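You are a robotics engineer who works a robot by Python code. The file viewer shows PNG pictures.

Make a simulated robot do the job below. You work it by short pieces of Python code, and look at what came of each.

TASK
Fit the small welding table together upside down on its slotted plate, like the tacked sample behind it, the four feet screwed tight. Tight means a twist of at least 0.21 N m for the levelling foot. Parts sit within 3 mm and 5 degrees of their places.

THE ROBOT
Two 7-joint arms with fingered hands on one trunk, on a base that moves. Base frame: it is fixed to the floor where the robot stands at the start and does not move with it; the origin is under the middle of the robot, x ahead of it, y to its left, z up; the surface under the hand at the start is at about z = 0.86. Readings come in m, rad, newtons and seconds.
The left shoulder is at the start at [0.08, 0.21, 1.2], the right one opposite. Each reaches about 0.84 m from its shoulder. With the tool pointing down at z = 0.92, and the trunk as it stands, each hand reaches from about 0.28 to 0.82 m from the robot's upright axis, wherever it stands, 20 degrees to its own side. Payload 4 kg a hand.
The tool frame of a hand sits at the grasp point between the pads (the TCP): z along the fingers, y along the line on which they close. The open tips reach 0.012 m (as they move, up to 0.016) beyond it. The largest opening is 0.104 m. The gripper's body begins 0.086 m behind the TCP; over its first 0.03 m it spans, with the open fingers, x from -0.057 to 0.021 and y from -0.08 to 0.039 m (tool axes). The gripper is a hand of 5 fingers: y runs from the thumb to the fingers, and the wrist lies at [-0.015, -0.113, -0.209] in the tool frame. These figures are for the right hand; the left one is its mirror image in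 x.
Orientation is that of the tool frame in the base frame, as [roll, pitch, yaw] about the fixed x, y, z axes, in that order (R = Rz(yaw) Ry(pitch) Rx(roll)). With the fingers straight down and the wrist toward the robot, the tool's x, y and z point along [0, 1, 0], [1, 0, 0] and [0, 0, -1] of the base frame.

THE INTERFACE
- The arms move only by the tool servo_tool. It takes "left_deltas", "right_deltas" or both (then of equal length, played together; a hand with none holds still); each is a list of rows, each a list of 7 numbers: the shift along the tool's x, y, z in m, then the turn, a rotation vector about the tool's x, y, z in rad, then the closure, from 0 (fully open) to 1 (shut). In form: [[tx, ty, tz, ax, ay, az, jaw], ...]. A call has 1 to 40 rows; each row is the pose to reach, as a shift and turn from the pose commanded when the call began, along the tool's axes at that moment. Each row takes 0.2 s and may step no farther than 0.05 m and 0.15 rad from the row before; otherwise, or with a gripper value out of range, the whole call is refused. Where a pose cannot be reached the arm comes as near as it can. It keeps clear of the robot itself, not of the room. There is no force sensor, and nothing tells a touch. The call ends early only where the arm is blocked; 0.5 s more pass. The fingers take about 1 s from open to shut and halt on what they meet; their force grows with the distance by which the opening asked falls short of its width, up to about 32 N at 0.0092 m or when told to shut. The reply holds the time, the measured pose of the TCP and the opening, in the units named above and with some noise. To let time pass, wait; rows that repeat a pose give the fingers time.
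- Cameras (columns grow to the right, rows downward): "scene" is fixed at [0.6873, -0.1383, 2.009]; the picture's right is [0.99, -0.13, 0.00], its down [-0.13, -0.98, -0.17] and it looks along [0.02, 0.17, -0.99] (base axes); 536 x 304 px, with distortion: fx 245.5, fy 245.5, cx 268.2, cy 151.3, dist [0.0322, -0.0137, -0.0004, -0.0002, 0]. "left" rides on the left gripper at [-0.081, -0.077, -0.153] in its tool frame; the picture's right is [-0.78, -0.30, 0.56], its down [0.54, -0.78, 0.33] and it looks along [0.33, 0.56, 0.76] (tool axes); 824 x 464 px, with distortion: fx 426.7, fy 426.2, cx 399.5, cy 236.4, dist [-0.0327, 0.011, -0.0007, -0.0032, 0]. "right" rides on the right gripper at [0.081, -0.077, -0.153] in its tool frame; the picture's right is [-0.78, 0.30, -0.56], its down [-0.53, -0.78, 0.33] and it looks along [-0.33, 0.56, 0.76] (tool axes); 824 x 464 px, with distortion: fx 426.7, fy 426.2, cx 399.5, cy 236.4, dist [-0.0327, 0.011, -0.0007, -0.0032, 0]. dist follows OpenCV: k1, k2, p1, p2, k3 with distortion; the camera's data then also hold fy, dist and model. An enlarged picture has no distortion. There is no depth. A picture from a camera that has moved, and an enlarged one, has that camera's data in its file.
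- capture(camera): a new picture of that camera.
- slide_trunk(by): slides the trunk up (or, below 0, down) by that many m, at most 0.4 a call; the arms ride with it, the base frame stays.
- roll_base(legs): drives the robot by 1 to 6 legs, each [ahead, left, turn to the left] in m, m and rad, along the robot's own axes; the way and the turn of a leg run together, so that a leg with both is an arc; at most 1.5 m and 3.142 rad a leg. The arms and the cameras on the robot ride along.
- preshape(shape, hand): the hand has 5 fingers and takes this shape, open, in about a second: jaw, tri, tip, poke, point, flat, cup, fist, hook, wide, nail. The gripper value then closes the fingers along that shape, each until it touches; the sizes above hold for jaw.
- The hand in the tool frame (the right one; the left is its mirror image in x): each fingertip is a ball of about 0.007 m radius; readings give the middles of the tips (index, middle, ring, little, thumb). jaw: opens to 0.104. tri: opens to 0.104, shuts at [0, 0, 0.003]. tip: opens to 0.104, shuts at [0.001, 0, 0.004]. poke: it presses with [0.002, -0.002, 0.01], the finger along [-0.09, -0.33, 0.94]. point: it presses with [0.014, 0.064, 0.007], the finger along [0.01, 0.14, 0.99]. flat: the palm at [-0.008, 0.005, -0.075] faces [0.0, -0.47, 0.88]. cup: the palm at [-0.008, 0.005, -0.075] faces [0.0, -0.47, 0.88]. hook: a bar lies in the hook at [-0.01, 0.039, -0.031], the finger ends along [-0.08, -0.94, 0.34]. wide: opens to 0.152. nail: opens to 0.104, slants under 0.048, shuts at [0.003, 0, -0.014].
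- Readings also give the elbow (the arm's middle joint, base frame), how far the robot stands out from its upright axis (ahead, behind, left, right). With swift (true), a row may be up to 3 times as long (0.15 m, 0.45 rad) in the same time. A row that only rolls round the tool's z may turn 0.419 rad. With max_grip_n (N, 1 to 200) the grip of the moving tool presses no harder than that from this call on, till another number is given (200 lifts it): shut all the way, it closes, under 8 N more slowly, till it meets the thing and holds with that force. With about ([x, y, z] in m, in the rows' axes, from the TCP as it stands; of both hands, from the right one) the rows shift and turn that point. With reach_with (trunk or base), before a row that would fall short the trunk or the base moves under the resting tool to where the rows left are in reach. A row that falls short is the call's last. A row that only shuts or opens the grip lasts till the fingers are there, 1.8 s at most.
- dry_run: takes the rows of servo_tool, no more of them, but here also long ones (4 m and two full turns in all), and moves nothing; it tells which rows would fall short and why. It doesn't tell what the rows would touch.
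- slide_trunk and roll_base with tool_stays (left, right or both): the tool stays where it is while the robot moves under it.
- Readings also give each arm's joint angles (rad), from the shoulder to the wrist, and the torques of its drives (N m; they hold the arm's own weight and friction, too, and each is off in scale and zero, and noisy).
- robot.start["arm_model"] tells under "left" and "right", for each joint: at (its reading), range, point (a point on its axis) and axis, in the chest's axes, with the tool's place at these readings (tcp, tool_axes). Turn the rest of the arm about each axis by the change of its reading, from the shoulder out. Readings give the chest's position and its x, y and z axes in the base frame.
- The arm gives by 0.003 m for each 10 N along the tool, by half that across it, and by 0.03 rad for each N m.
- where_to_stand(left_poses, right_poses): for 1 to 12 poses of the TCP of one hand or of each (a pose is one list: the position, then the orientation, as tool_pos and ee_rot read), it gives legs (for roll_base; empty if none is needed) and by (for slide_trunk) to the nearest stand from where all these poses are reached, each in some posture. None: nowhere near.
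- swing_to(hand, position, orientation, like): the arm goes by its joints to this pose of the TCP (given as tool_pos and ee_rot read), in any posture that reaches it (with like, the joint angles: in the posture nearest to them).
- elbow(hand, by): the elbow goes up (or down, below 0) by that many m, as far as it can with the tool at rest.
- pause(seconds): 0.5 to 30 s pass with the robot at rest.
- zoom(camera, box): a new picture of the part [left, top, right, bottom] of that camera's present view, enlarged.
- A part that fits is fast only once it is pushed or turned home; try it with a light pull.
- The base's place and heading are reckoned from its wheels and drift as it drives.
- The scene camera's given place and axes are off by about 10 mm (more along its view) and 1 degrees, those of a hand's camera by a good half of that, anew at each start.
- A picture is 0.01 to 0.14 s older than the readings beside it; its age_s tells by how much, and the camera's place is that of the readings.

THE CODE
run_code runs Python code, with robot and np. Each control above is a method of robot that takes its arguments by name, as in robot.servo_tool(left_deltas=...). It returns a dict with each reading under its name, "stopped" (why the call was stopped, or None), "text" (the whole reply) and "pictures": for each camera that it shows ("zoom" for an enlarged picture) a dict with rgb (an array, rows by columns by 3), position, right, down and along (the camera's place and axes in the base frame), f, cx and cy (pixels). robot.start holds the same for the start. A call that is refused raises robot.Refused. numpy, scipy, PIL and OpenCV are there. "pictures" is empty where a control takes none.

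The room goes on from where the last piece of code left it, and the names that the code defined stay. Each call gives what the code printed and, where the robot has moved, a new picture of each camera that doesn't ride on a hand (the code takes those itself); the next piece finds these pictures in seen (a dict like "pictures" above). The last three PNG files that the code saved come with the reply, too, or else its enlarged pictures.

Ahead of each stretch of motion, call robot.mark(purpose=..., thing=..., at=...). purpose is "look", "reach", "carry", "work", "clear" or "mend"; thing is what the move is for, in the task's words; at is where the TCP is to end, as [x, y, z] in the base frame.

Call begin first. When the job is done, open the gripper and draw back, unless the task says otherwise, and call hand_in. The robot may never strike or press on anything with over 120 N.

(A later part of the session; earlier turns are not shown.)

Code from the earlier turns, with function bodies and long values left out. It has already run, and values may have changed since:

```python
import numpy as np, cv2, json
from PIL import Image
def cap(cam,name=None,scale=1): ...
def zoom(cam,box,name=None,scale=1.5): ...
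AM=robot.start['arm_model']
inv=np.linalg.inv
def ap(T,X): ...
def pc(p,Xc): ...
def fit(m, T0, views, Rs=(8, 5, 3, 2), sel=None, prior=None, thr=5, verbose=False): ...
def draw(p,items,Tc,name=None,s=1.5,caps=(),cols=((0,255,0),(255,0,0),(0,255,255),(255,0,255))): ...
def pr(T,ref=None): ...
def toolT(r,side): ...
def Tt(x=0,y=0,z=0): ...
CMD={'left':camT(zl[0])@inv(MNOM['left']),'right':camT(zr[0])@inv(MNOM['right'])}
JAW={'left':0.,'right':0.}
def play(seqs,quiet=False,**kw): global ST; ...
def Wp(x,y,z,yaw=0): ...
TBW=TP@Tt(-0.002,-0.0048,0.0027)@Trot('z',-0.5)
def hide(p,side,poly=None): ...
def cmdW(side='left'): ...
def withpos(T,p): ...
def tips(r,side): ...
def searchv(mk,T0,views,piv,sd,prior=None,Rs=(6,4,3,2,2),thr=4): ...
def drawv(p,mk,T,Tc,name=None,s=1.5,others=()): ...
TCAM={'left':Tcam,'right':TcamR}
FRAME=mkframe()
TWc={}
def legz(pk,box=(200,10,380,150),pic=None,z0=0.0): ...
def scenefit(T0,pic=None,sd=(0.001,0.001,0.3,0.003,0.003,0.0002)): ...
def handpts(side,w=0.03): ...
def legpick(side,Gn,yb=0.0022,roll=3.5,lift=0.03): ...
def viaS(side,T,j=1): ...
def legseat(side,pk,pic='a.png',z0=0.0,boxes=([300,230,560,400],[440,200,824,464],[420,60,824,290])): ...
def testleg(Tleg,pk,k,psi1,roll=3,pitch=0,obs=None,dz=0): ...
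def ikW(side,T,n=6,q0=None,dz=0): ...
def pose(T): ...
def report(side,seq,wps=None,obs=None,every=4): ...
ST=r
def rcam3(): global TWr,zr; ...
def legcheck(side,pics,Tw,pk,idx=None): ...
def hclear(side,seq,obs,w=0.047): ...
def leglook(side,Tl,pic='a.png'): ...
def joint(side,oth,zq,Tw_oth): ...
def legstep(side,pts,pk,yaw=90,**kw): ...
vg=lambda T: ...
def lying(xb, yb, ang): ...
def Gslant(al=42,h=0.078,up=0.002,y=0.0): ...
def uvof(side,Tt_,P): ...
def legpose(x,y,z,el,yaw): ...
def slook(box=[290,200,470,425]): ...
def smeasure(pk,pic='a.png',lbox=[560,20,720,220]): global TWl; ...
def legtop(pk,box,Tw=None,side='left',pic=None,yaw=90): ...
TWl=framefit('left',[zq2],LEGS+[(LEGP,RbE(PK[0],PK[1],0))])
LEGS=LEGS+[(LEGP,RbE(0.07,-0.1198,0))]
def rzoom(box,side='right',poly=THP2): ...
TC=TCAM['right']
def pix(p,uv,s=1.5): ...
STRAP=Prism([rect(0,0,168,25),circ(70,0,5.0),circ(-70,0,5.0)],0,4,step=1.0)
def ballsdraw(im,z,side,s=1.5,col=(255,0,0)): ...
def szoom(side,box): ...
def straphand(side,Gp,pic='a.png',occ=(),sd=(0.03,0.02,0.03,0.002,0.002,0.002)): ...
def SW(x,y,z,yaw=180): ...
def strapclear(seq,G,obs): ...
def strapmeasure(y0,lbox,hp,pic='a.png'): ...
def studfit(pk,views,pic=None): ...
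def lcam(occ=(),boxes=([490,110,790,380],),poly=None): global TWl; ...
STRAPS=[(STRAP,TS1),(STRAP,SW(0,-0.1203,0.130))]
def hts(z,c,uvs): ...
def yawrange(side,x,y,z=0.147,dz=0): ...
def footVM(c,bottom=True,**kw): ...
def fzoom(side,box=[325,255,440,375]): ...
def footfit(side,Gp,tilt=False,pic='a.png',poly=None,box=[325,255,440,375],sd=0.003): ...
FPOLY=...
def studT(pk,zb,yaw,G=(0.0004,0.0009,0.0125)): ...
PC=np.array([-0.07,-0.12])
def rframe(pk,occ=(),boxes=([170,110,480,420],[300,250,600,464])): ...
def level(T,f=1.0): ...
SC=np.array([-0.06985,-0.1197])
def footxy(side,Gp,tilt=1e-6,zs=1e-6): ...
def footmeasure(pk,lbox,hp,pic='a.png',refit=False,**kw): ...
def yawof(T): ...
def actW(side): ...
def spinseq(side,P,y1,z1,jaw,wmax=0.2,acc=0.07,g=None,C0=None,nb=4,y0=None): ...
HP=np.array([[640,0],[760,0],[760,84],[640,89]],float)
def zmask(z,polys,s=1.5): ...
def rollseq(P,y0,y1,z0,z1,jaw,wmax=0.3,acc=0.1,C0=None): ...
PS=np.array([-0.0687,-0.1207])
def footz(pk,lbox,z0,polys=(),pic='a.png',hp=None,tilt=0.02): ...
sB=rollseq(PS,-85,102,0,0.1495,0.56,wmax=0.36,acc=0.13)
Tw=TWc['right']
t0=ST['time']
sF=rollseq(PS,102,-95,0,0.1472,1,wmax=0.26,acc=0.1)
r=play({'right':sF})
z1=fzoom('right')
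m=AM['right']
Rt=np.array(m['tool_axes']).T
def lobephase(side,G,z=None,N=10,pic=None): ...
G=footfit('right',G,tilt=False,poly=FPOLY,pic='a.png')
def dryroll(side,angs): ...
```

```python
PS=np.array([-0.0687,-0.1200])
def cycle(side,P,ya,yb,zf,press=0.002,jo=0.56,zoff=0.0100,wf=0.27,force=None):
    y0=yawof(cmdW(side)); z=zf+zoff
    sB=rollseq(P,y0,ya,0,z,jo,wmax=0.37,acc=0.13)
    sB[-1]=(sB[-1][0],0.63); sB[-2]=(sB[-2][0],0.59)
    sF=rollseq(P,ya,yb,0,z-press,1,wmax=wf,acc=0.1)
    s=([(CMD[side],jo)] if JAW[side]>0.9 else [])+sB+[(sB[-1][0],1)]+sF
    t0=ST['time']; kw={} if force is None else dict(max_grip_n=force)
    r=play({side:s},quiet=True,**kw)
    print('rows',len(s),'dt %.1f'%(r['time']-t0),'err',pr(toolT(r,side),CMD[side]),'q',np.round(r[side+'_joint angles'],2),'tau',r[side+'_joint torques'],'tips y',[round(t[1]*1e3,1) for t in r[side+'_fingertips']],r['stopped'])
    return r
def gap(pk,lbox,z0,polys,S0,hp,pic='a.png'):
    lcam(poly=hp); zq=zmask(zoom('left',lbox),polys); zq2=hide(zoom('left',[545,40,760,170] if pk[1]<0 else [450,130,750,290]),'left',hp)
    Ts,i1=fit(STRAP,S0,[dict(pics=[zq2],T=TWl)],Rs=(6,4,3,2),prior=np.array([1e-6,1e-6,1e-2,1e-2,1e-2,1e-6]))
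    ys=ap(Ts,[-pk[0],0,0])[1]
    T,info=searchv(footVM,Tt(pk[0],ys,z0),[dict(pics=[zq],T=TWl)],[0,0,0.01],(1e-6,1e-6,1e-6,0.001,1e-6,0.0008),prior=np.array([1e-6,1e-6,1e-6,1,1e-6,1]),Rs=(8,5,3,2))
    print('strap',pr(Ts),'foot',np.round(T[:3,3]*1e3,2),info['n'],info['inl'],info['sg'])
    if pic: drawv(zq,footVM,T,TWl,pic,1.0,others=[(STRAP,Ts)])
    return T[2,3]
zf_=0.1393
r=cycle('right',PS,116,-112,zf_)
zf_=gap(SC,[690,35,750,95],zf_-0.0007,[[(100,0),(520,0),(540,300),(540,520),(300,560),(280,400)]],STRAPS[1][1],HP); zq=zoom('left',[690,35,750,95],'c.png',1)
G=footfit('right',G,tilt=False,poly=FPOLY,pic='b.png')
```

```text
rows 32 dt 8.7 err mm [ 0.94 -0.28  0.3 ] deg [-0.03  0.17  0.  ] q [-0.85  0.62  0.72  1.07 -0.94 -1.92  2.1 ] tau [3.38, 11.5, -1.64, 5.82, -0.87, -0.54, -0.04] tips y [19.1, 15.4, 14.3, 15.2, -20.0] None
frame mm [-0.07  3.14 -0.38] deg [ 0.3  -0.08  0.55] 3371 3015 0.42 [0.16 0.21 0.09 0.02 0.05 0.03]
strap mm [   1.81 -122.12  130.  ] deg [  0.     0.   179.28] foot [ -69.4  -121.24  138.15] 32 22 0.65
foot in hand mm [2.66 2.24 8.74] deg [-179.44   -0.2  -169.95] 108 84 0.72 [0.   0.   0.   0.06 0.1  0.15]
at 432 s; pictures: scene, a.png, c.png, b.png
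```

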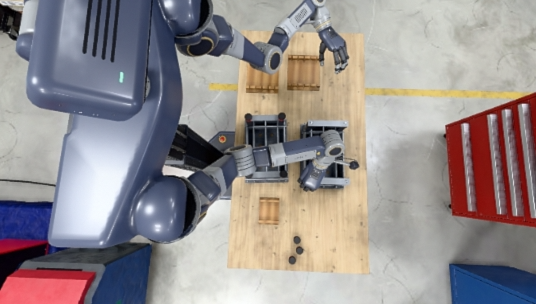

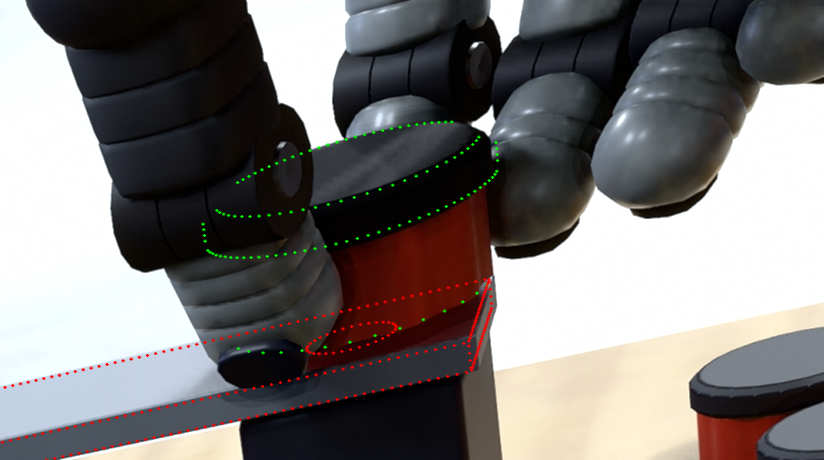

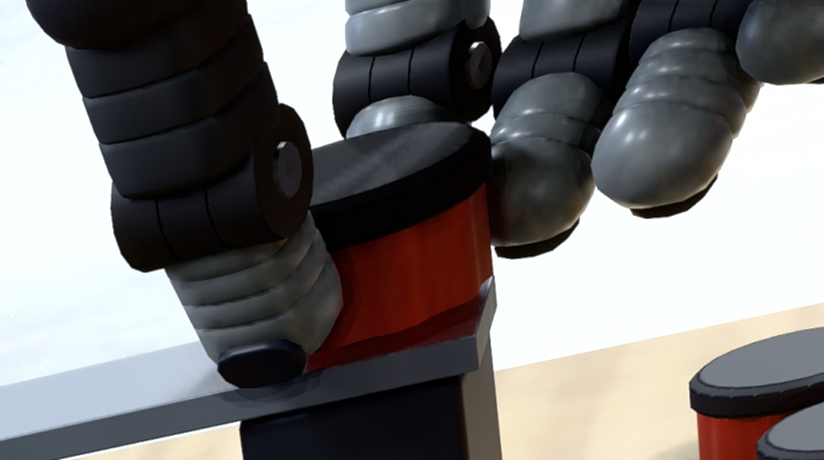

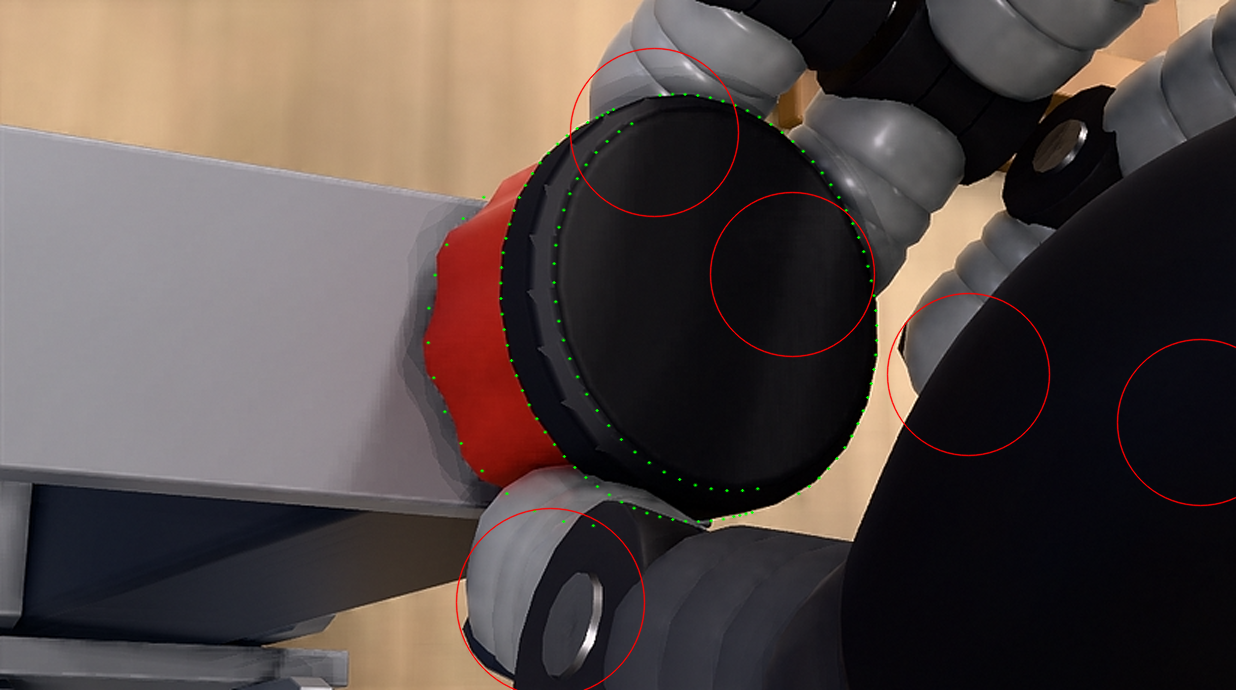

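```python
PS=np.array([-0.0697,-0.1198])
PL=[[(100,0),(520,0),(540,300),(540,520),(300,560),(280,400)]]
zf_=0.1383
for k in range(2):
    r=cycle('right',PS,116,-112,zf_,press=0.0007,zoff=0.0105)
    zf_=gap(SC,[690,35,750,95],zf_-0.0008,PL,STRAPS[1][1],HP,pic='ac'[k]+'.png')
    G=footfit('right',withpos(G,[0.001,0.002,0.011]),tilt=False,poly=FPOLY,pic='b.png')
```

```text
rows 33 dt 10.4 err mm [ 1.92 -0.69 -0.6 ] deg [-0.15  0.23 -0.06] q [-0.86  0.63  0.74  1.07 -0.96 -1.92  2.09] tau [2.78, 10.83, -1.14, 4.95, -0.28, -0.42, -0.1] tips y [16.3, 15.4, 10.8, 13.6, -21.0] None
frame mm [ 0.01  3.4  -0.38] deg [ 0.35 -0.15  0.56] 3398 3044 0.46 [0.16 0.24 0.1  0.02 0.05 0.03]
strap mm [   0.68 -121.18  130.  ] deg [  0.     0.   179.04] foot [ -70.28 -120.01  137.54] 36 31 0.3
foot in hand mm [ 0.18  1.42 11.15] deg [-179.44   -0.2  -169.95] 98 88 0.42 [0.   0.   0.   0.03 0.05 0.08]
rows 33 dt 9.1 err mm [ 2.03 -0.52  0.64] deg [ 0.21  0.   -0.06] q [-0.87  0.64  0.78  1.06 -0.99 -1.9   2.08] tau [2.67, 10.84, -1.57, 5.81, -0.54, -0.69, -0.09] tips y [19.4, 19.2, 13.5, 15.2, -18.5] None
frame mm [-0.04  3.33 -0.24] deg [ 0.32 -0.14  0.58] 3388 2772 0.5 [0.19 0.31 0.11 0.02 0.06 0.04]
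strap mm [-10.03 -99.49 137.41] deg [  -0.     -0.   -179.47] foot [ -74.28 -100.13  136.52] 32 25 0.18
foot in hand mm [-0.78  3.85 10.65] deg [-179.44   -0.2  -169.95] 103 88 0.46 [0.   0.   0.   0.04 0.06 0.09]
at 451 s; pictures: scene, a.png, c.png, b.png
```

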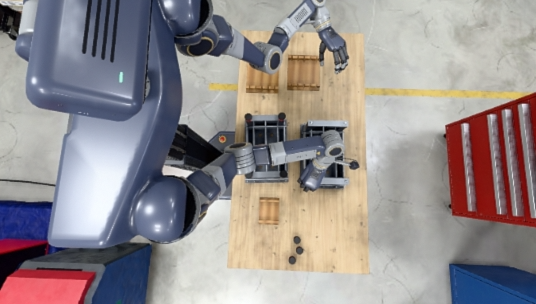

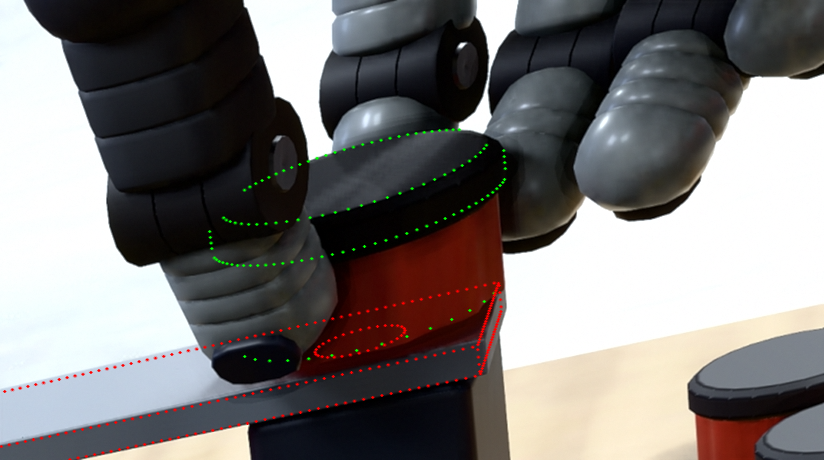

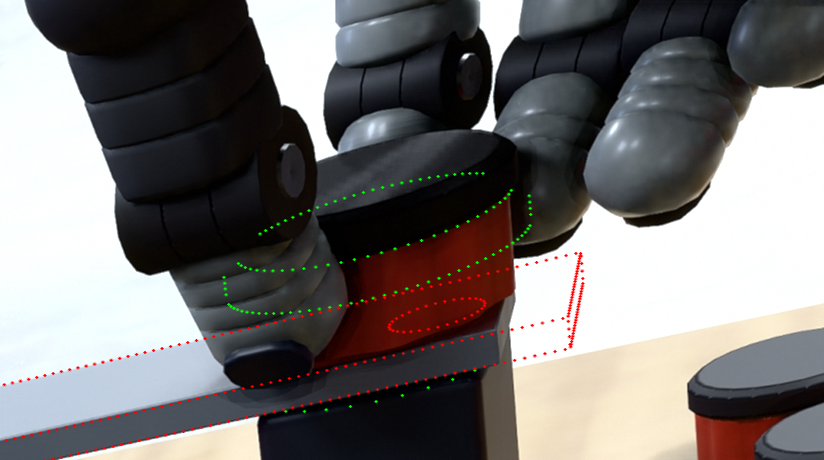

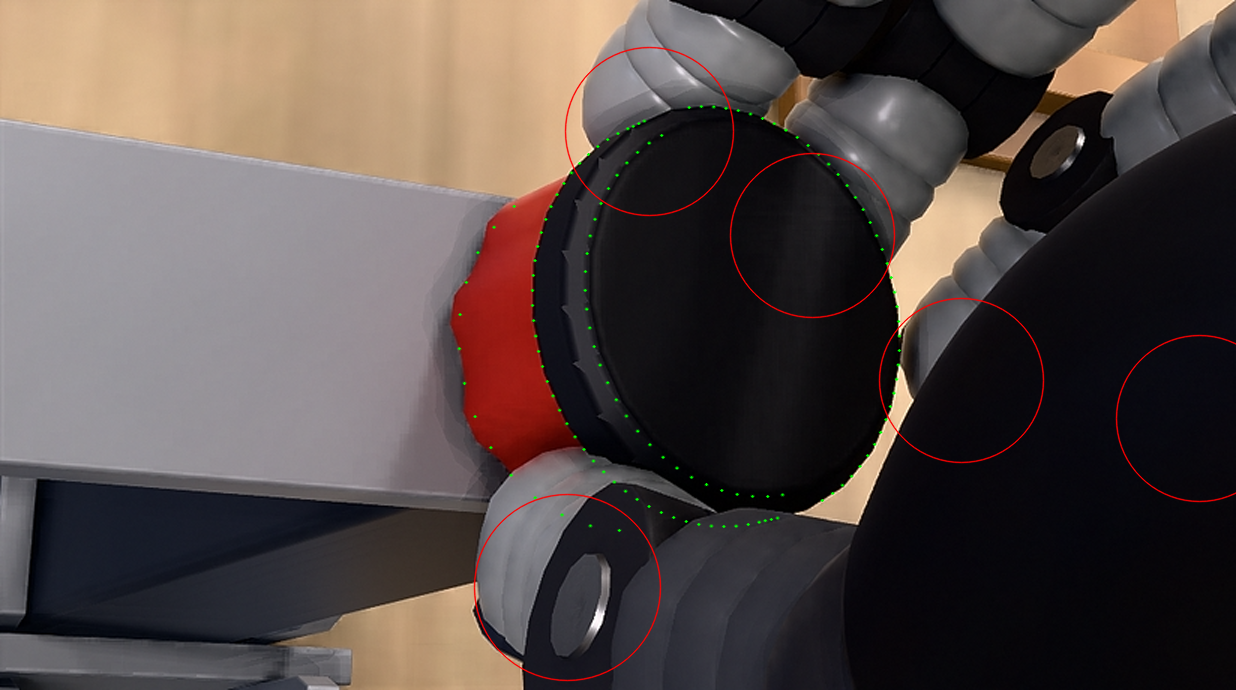

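```python
def gap(pk,lbox,z0,polys,S0,hp,pic='a.png',sbox=None):
    lcam(poly=hp); zq=zmask(zoom('left',lbox),polys); zq2=hide(zoom('left',sbox or ([545,40,760,170] if pk[1]<0 else [450,130,750,290])),'left',hp)
    v=dict(pics=[zq2],T=TWl); best=None
    for dy in (-0.002,-0.001,0,0.001):
        for dx in (-0.001,0.001):
            try: Ts,i1=fit(STRAP,Tt(dx,dy,0)@S0,[v],Rs=(4,3,2),prior=np.array([1e-6,1e-6,3e-3,1e-3,1e-3,1e-7]))
            except Exception: continue
            if np.linalg.norm(Ts[:3,3]-S0[:3,3])<0.005 and (best is None or i1['inl']>best[1]['inl']): best=(Ts,i1)
    Ts=best[0] if best else S0; ys=ap(Ts,[-pk[0],0,0])[1]
    T,info=searchv(footVM,Tt(pk[0],ys,z0),[dict(pics=[zq],T=TWl)],[0,0,0.01],(1e-6,1e-6,1e-6,0.001,1e-6,0.0008),prior=np.array([1e-6,1e-6,1e-6,1,1e-6,1]),Rs=(8,5,3,2))
    print('strap',pr(Ts),'foot',np.round(T[:3,3]*1e3,2),info['n'],info['inl'],info['sg'])
    if pic: drawv(zq,footVM,T,TWl,pic,1.0,others=[(STRAP,Ts)])
    return T[2,3]
zf_=gap(SC,[690,35,750,95],0.1367,PL,STRAPS[1][1],HP,pic=None)
zf_=0.1367
for k in range(2):
    r=cycle('right',PS,116,-112,zf_,press=0.0007,zoff=0.0107); zf_-=0.00079
    gap(SC,[690,35,750,95],zf_,PL,STRAPS[1][1],HP,pic='ac'[k]+'.png')
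    G=footfit('right',withpos(G,[0.001,0.002,0.011]),tilt=False,poly=FPOLY,pic='b.png')
```

```text
frame mm [-0.03  3.3  -0.26] deg [ 0.31 -0.14  0.58] 3359 2747 0.49 [0.19 0.3  0.11 0.02 0.05 0.04]
strap mm [  -0.6  -122.17  130.  ] deg [  0.     0.   179.93] foot [ -71.32 -122.08  136.46] 39 30 0.42
rows 33 dt 8.9 err mm [ 2.05 -0.3   0.5 ] deg [-0.03  0.17  0.46] q [-0.9   0.66  0.84  1.06 -1.03 -1.88  2.08] tau [2.92, 11.15, -1.71, 5.42, -0.8, -0.67, -0.01] tips y [18.0, 18.1, 13.5, 15.2, -19.0] None
frame mm [-0.11  3.14 -0.24] deg [ 0.32 -0.14  0.58] 3412 2787 0.5 [0.19 0.31 0.11 0.02 0.06 0.04]
strap mm [  -0.74 -122.29  130.  ] deg [   0.     -0.   -179.81] foot [ -71.29 -122.52  135.61] 38 34 0.42
foot in hand mm [-0.59  3.33 10.88] deg [-179.44   -0.2  -169.95] 102 90 0.47 [0.   0.   0.   0.04 0.06 0.09]
rows 33 dt 8.8 err mm [ 1.02 -0.24 -0.59] deg [ 0.21  0.17 -0.17] q [-0.91  0.66  0.87  1.07 -1.04 -1.87  2.07] tau [2.59, 9.5, -1.03, 5.48, -0.25, -0.87, -0.05] tips y [18.0, 17.3, 13.5, 14.1, -20.7] None
frame mm [-0.06  2.99 -0.38] deg [ 0.31 -0.09  0.53] 3394 3061 0.45 [0.17 0.23 0.11 0.02 0.05 0.03]
strap mm [  -0.08 -121.98  130.  ] deg [  0.     0.   178.98] foot [ -69.9  -120.74  135.18] 37 33 0.16
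foot in hand mm [ 0.56  2.09 10.17] deg [-179.44   -0.2  -169.95] 101 90 0.4 [0.   0.   0.   0.03 0.05 0.08]
at 469 s; pictures: scene, a.png, c.png, b.png
```

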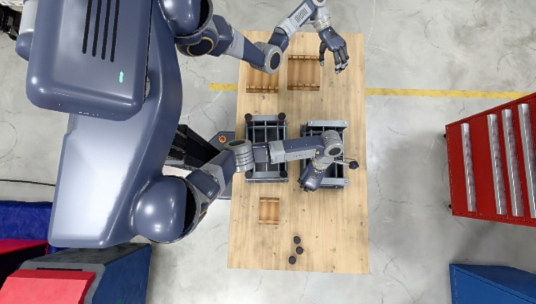

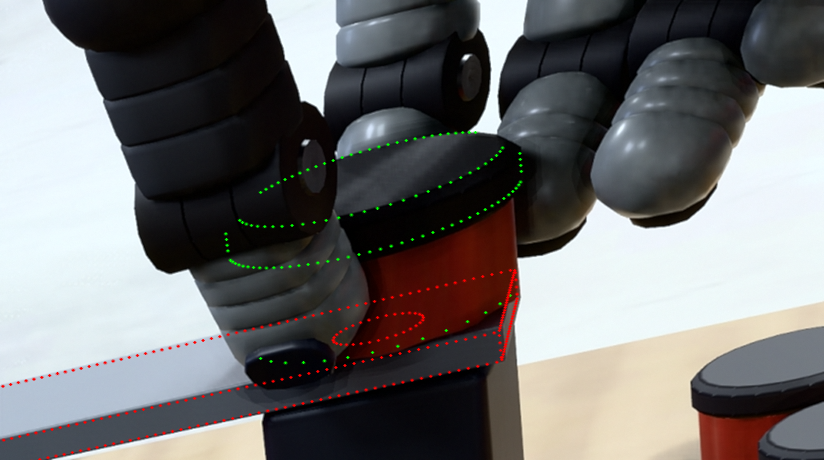

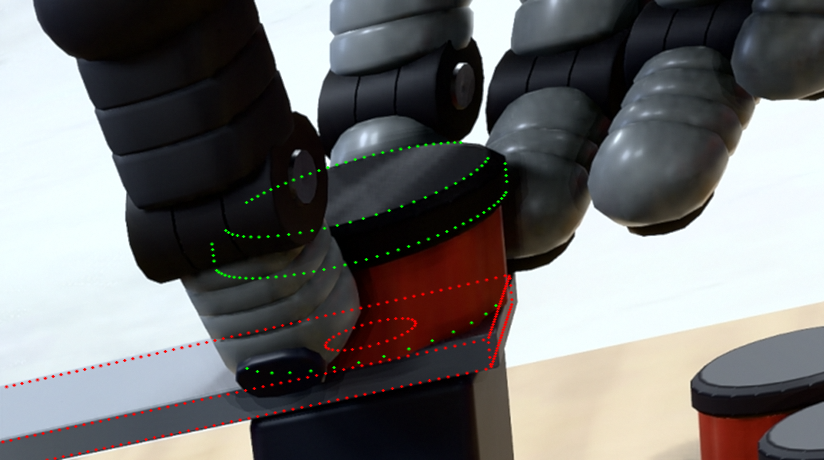

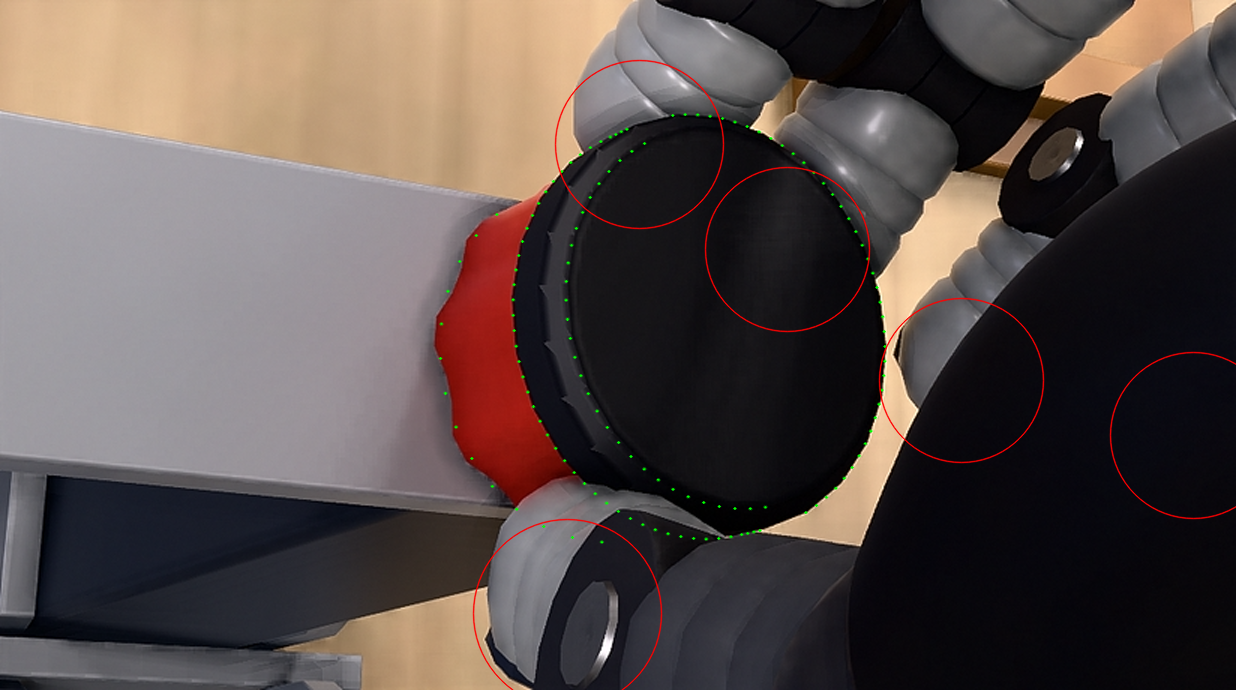

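```python
def regrip(side,P,ya,zf,jo=0.56,zoff=0.011,force=None):
    y0=yawof(cmdW(side)); sB=rollseq(P,y0,ya,0,zf+zoff,jo,wmax=0.37,acc=0.13)
    sB[-1]=(sB[-1][0],0.63); sB[-2]=(sB[-2][0],0.59)
    s=([(CMD[side],jo)] if JAW[side]>0.9 else [])+sB+[(sB[-1][0],1)]; kw={} if force is None else dict(max_grip_n=force)
    r=play({side:s},quiet=True,**kw); show(side); return r
def show(side):
    r=ST; print('t',r['time'],'yaw %.0f'%yawof(cmdW(side)),'err',pr(toolT(r,side),CMD[side]),'q',np.round(r[side+'_joint angles'],2),'tau',r[side+'_joint torques'],'tips y',[round(t[1]*1e3,1) for t in r[side+'_fingertips']],r['stopped'])
def stroke(side,P,yb,dz=0.0006,wf=0.27,acc=0.1):
    C0=cmdW(side); r=play({side:rollseq(P,yawof(C0),yb,0,C0[2,3]-dz,1,wmax=wf,acc=acc)},quiet=True); show(side); return r
def snap(side='right'): return np.asarray(fzoom(side)['rgb']).astype(np.uint8)[:,130:680]
regrip('right',PS,116,zf_); i0=snap()
stroke('right',PS,-112); i1=snap(); zf_-=0.00079
Image.fromarray(np.hstack([i0,i1])).save('b.png')
gap(SC,[690,35,750,95],zf_,PL,STRAPS[1][1],HP,pic='a.png')
```

```text
t 474.6 yaw 116 err mm [-2.43 -0.94  1.92] deg [-0.15 -0.4   0.3 ] q [-0.34  0.56  0.64  1.12  0.22 -1.97 -2.13] tau [3.27, 10.7, -0.3, 5.84, 0.56, -0.43, -0.08] tips y [18.9, 15.2, 11.9, 14.7, -23.5] None
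t 478.5 yaw -112 err mm [8.32 4.03 0.82] deg [-0.26  1.15  0.17] q [-0.9   0.65  0.84  1.07 -1.04 -1.87  2.08] tau [-0.14, 11.61, -0.87, 3.38, 1.52, -2.61, -0.35] tips y [4.1, 14.9, 13.1, 6.5, -6.5] None
frame mm [-0.98  3.05 -0.93] deg [0.26 0.07 0.3 ] 3030 2500 0.5 [0.2  0.3  0.13 0.02 0.06 0.04]
strap mm [  -0.28 -121.31  130.  ] deg [ -0.     0.   179.57] foot [ -76.81 -120.78  135.06] 33 29 0.21
at 479 s; pictures: scene, b.png, a.png
```

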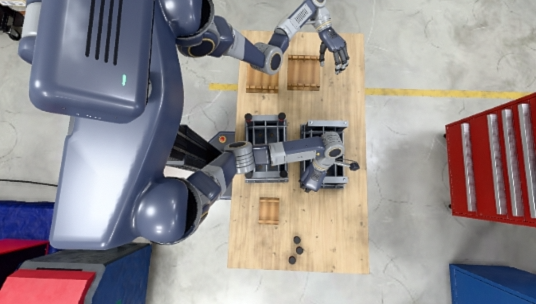

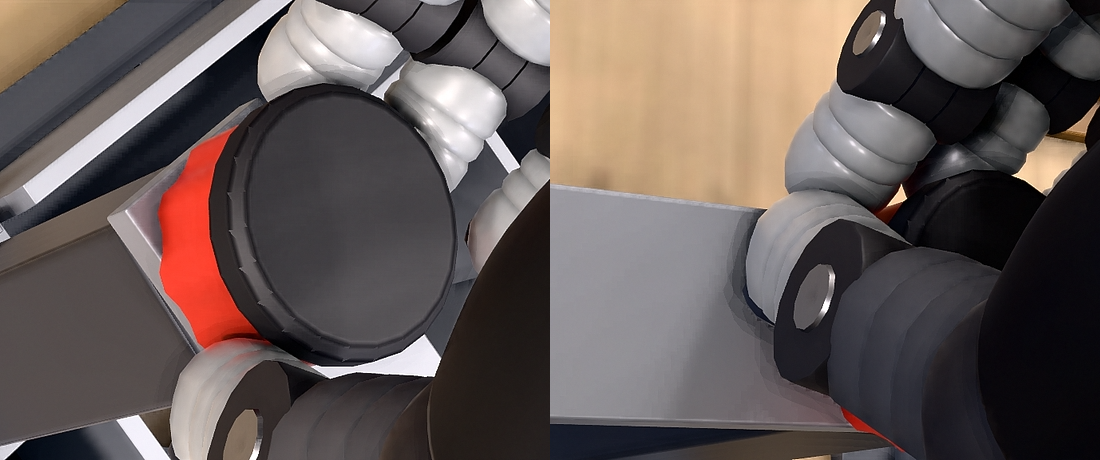

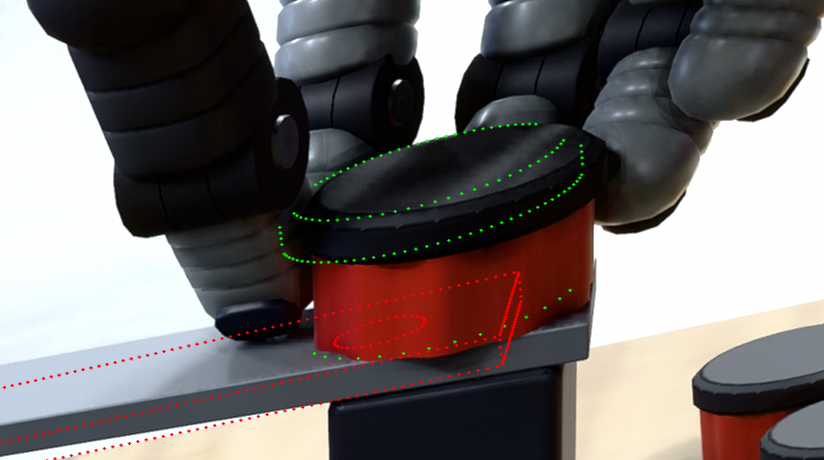

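```python
robot.mark(purpose='mend',thing='levelling foot',at=[float(x) for x in CMD['right'][:3,3]])
r=play({'right':[(CMD['right'],0.5)]},quiet=True); show('right')
lcam(poly=HP); zq=zoom('left',[545,30,790,200]); draw(zq,[(FRAME,np.eye(4))]+LEGS+STRAPS,TWl,'a.png',1.5)
pR=cap('right','b.png',1.5); zq=zoom('left',[690,35,750,95],'c.png',1.5)
```

```text
t 479.9 yaw -112 err mm [1.6  1.05 0.42] deg [0.03 0.17 0.34] q [-0.9   0.66  0.85  1.07 -1.03 -1.88  2.08] tau [2.44, 9.84, -1.53, 5.59, -0.57, -0.62, -0.07] tips y [33.3, 32.5, 33.0, 36.1, -34.9] None
frame mm [0.67 2.98 0.13] deg [ 0.28 -0.09  0.4 ] 3427 3179 0.41 [0.15 0.19 0.08 0.01 0.05 0.03]
at 480 s; pictures: scene, a.png, b.png, c.png
```

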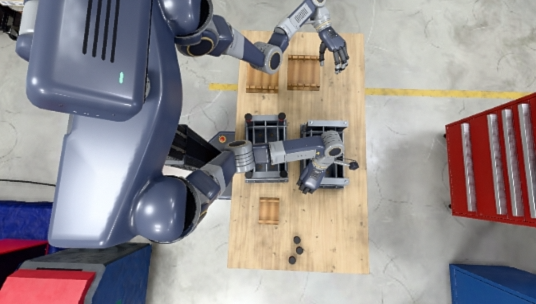

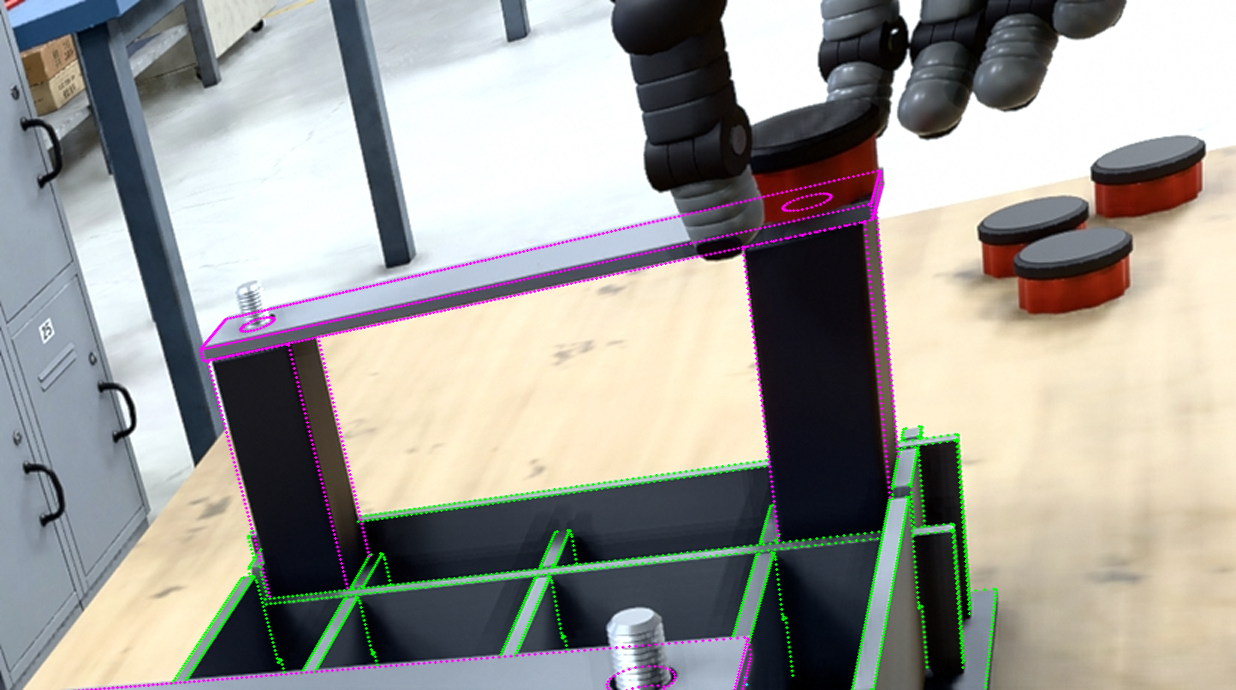

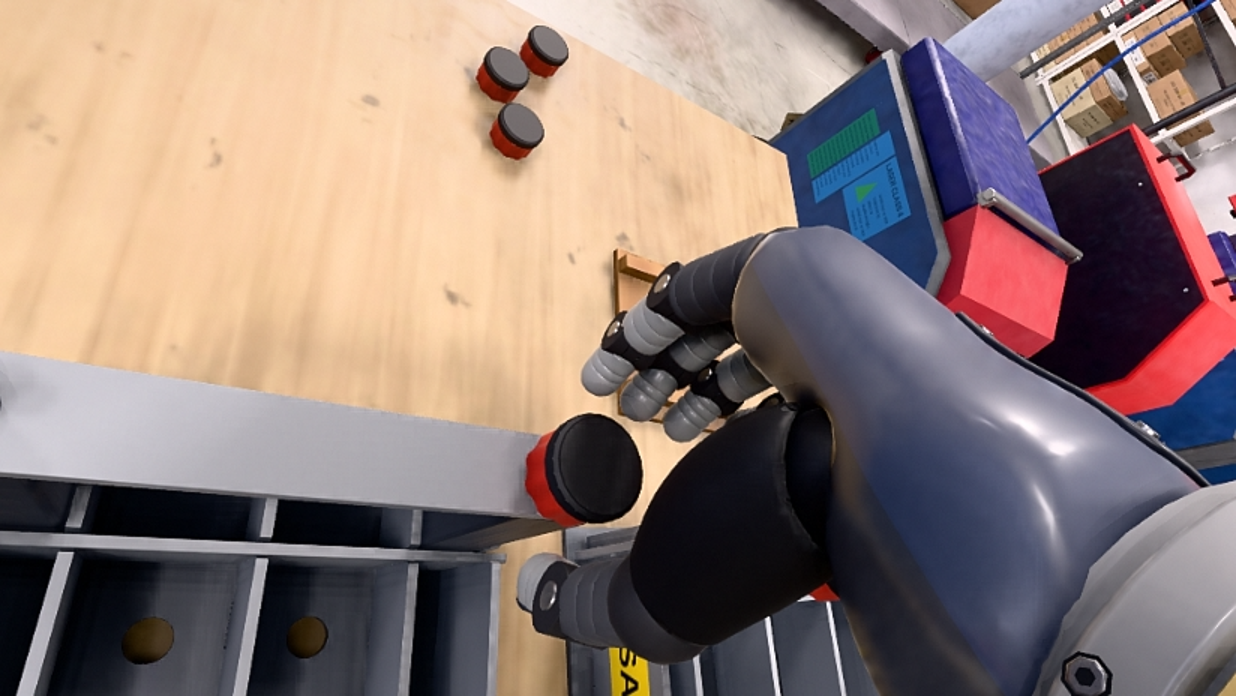

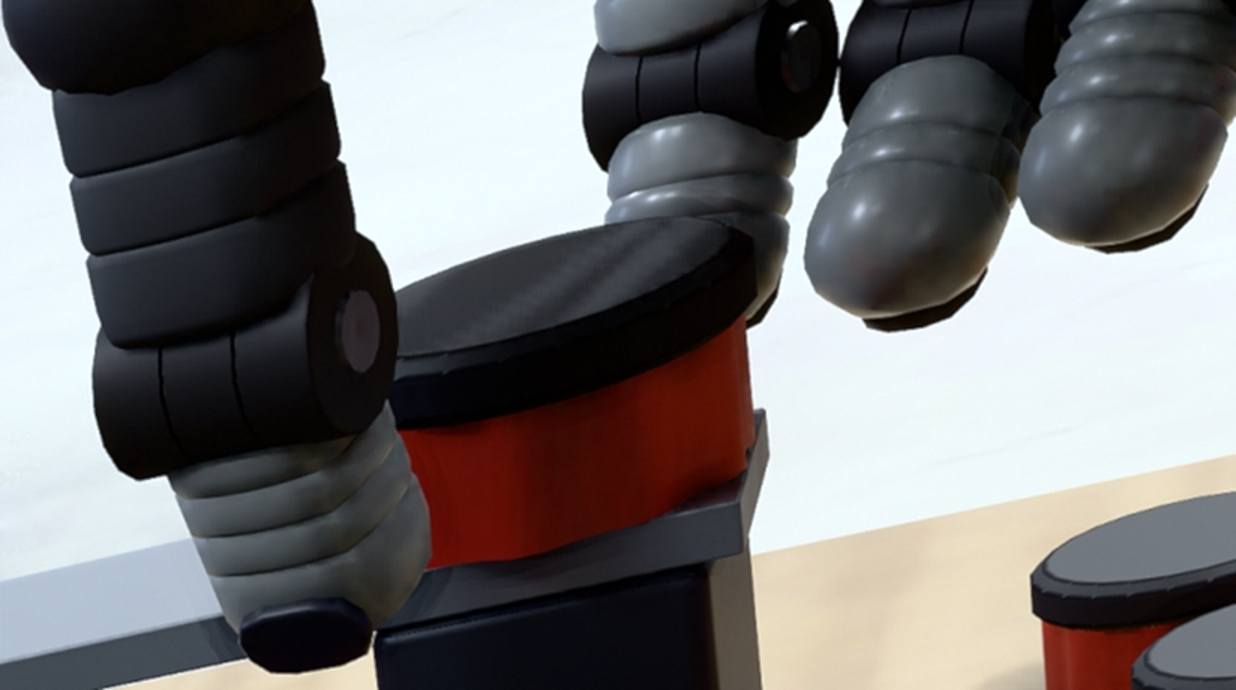

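```python
robot.mark(purpose='work',thing='levelling foot',at=[float(x) for x in CMD['right'][:3,3]])
def taus(side,n=6):
    out=[]
    for k in range(n):
        r=robot.capture(camera='scene')
        if side+'_joint torques' in r: out.append(r[side+'_joint torques'])
    return np.array(out)
print(taus('right',3))
PS=np.array([-0.0697,-0.1198])
sB=rollseq(PS,-112,-62,0,0.134+0.0115,0.56,wmax=0.3,acc=0.12); sB[-1]=(sB[-1][0],0.62)
r=play({'right':sB},quiet=True); show('right'); tau0=np.array(r['right_joint torques'])
G=footfit('right',withpos(G,[0.001,0.002,0.011]),tilt=False,poly=np.array([[345,352],[380,346],[430,350],[440,430],[345,420]],float),pic='a.png'); print([lobephase('right',G,N=N) for N in (9,10)])
```

```text
[]
t 481.4 yaw -62 err mm [0.82 1.67 0.4 ] deg [ 0.26  0.17 -0.25] q [-1.1   0.29  0.73  1.47 -0.83 -1.6   1.42] tau [3.15, 6.28, -0.61, 6.59, -0.68, -0.06, -0.09] tips y [26.8, 28.1, 27.8, 28.7, -26.3] None
foot in hand mm [ 1.07  2.64 10.06] deg [-179.44   -0.2  -169.95] 119 109 0.54 [0.   0.   0.   0.04 0.06 0.09]
[(np.float64(15.8), np.float64(0.41), np.float64(0.22), 83), (np.float64(9.7), np.float64(0.52), np.float64(0.07), 83)]
at 481 s; pictures: scene, a.png
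```

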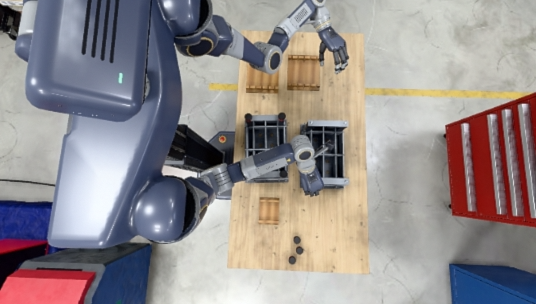

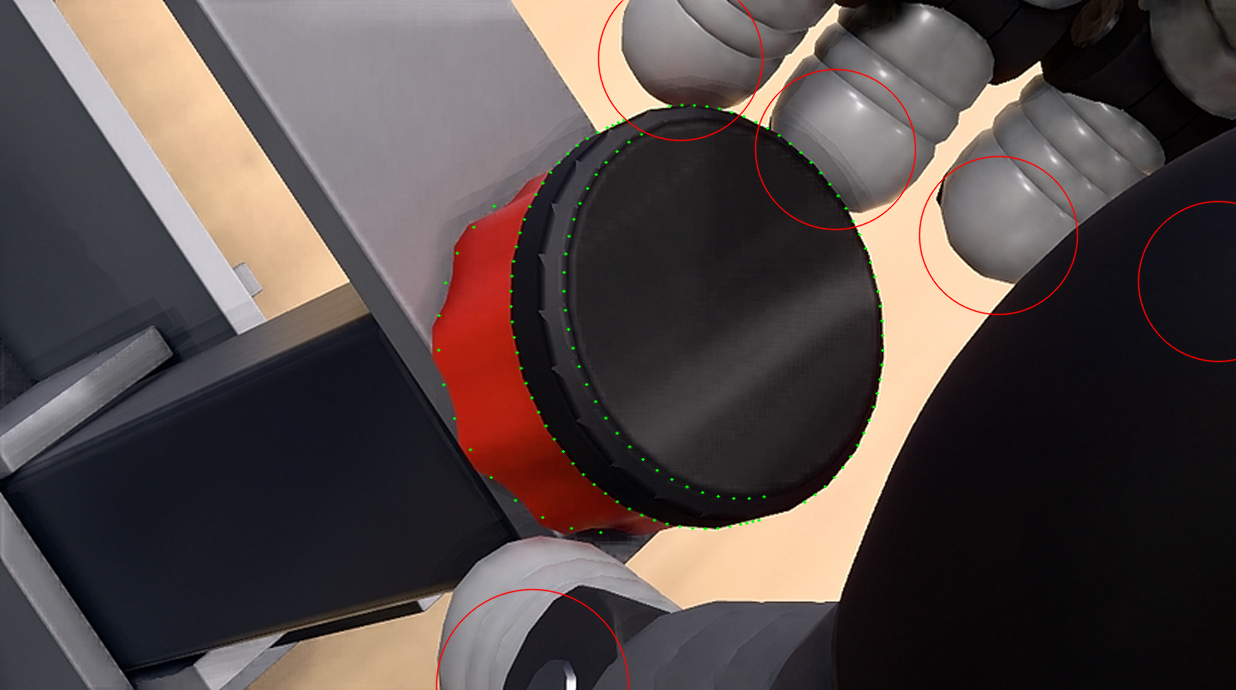

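```python
def probe(side,Gp,poly=None):
    z=hide(fzoom(side),side,FPOLY if side=='right' else np.c_[799-FPOLY[:,0],FPOLY[:,1]])
    G,info=searchv(footVM,Gp,[dict(pics=[z],T=TCAM[side])],[0,0,0.01],(1e-6,1e-6,1e-6,0.002,0.002,0.001),prior=np.array([1e-6,1e-6,1e-6,1,1,1]),Rs=(10,6,4,3,2))
    lp=lobephase(side,G,z=z); print('   foot',np.round(G[:3,3]*1e3,1),info['inl'],info['sg'],'lobe',[float(x) for x in lp] if lp else None)
    return G,np.asarray(z['rgb']).astype(np.uint8)[:,130:680]
r=play({'right':[(CMD['right'],1)]},max_grip_n=22,quiet=True); show('right'); G,i0=probe('right',G); ims=[i0]
for k in range(2):
    y=yawof(cmdW('right'))-8; r=play({'right':[(TBW@Wp(PS[0],PS[1],0.1455,y),1)]},quiet=True); show('right'); G,i1=probe('right',G); ims.append(i1)
Image.fromarray(np.hstack(ims)).save('a.png')
```

```text
t 482.9 yaw -62 err mm [0.35 1.84 0.5 ] deg [0.09 0.   0.04] q [-1.1   0.29  0.73  1.47 -0.83 -1.6   1.42] tau [2.88, 6.07, -0.52, 6.59, -0.86, 0.09, -0.03] tips y [20.0, 16.8, 15.0, 15.7, -18.6] None
   foot [ 1.   3.6 10.4] 97 0.44 lobe [9.0, 0.66, 0.26, 66.0]
t 483.6 yaw -70 err mm [2.35 1.06 0.6 ] deg [-0.15  0.   -0.11] q [-1.08  0.35  0.74  1.41 -0.89 -1.65  1.52] tau [2.54, 7.34, -0.56, 6.08, -0.89, -0.57, 0.01] tips y [18.3, 18.1, 13.3, 13.9, -17.3] None
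   foot [-0.2  3.6 10.5] 91 0.59 lobe [1.8, 0.7, 0.35, 72.0]
t 484.4 yaw -78 err mm [2.38 0.62 0.7 ] deg [-0.21  0.17 -0.38] q [-1.05  0.41  0.75  1.34 -0.93 -1.7   1.62] tau [3.07, 6.64, -0.51, 6.55, -1.06, -0.66, 0.07] tips y [19.6, 17.3, 13.3, 13.9, -19.4] None
   foot [-0.8  3.8 10.6] 94 0.64 lobe [31.2, 0.68, 0.38, 76.0]
at 484 s; pictures: scene, a.png
```

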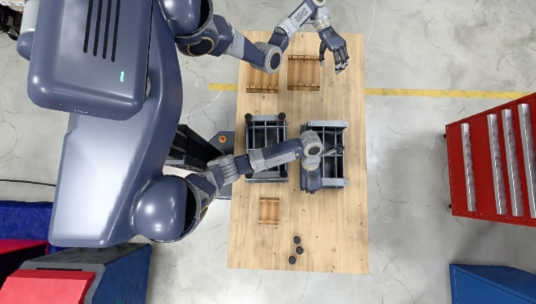

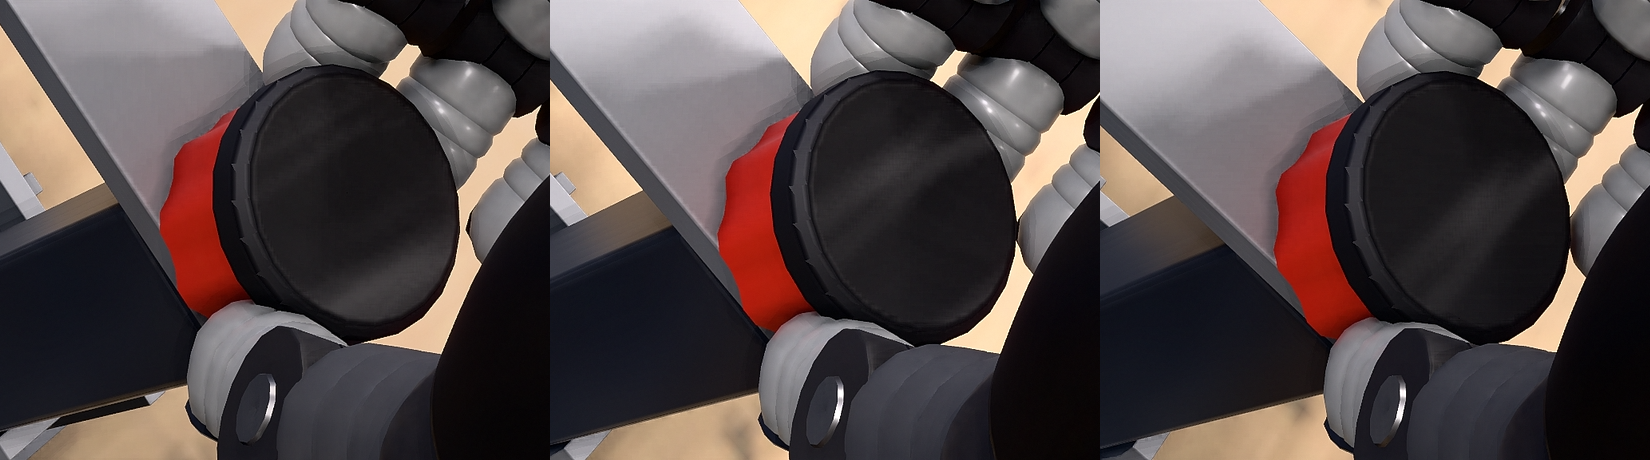

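```python
print(tips(ST,'right')); ims=[]
r=play({'right':[(CMD['right'],1)]},max_grip_n=32,quiet=True); show('right'); print(tips(ST,'right')); G,i0=probe('right',G); ims=[i0]; LOG=[ST]
for k in range(2):
    y=yawof(cmdW('right'))-8; r=play({'right':[(TBW@Wp(PS[0],PS[1],0.1455,y),1)]},quiet=True); show('right'); print(tips(ST,'right')); G,i1=probe('right',G); ims.append(i1); LOG.append(ST)
    if G[0,3]<-0.004: break
Image.fromarray(np.hstack(ims)).save('a.png')
```

```text
[[6.9, 19.6, 4.1], [-11.7, 17.3, 5.2], [-27.0, 13.3, 0.6], [-42.3, 13.9, -11.7], [-4.2, -19.4, 1.9]]
t 485.0 yaw -78 err mm [2.18 0.51 0.7 ] deg [-0.26  0.34 -0.38] q [-1.06  0.41  0.75  1.34 -0.93 -1.7   1.62] tau [3.57, 7.2, -0.5, 6.53, -1.25, -0.48, 0.16] tips y [18.4, 16.0, 13.3, 13.9, -17.2] None
[[5.0, 18.4, 4.1], [-11.2, 16.0, 3.7], [-27.0, 13.3, 0.6], [-42.3, 13.9, -11.7], [-2.8, -17.2, 3.0]]
   foot [-0.4  4.  10.5] 91 0.7 lobe [32.0, 0.64, 0.36, 73.0]
t 485.8 yaw -86 err mm [ 2.59 -0.14  0.8 ] deg [-0.21  0.17 -0.53] q [-1.02  0.47  0.76  1.28 -0.96 -1.75  1.72] tau [3.01, 8.32, -0.57, 6.78, -0.97, -0.2, 0.3] tips y [18.4, 17.5, 13.3, 13.9, -17.0] None
[[5.0, 18.4, 4.1], [-10.9, 17.5, 4.0], [-27.0, 13.3, 0.6], [-42.3, 13.9, -11.7], [-3.7, -17.0, 2.0]]
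   foot [-0.6  4.2 10.5] 90 0.59 lobe [28.9, 0.65, 0.42, 75.0]
t 486.5 yaw -94 err mm [ 0.56 -0.2   1.3 ] deg [ 0.03  0.34 -0.62] q [-0.99  0.52  0.78  1.22 -0.99 -1.79  1.82] tau [3.61, 8.05, -0.67, 6.85, -1.2, -0.61, 0.29] tips y [18.4, 16.3, 13.3, 13.9, -17.0] None
[[5.0, 18.4, 4.1], [-11.3, 16.3, 3.4], [-27.0, 13.3, 0.6], [-42.3, 13.9, -11.7], [-3.7, -17.0, 2.0]]
   foot [ 0.3  4.  10.3] 96 0.53 lobe [24.9, 0.69, 0.45, 78.0]
at 486 s; pictures: scene, a.png
```

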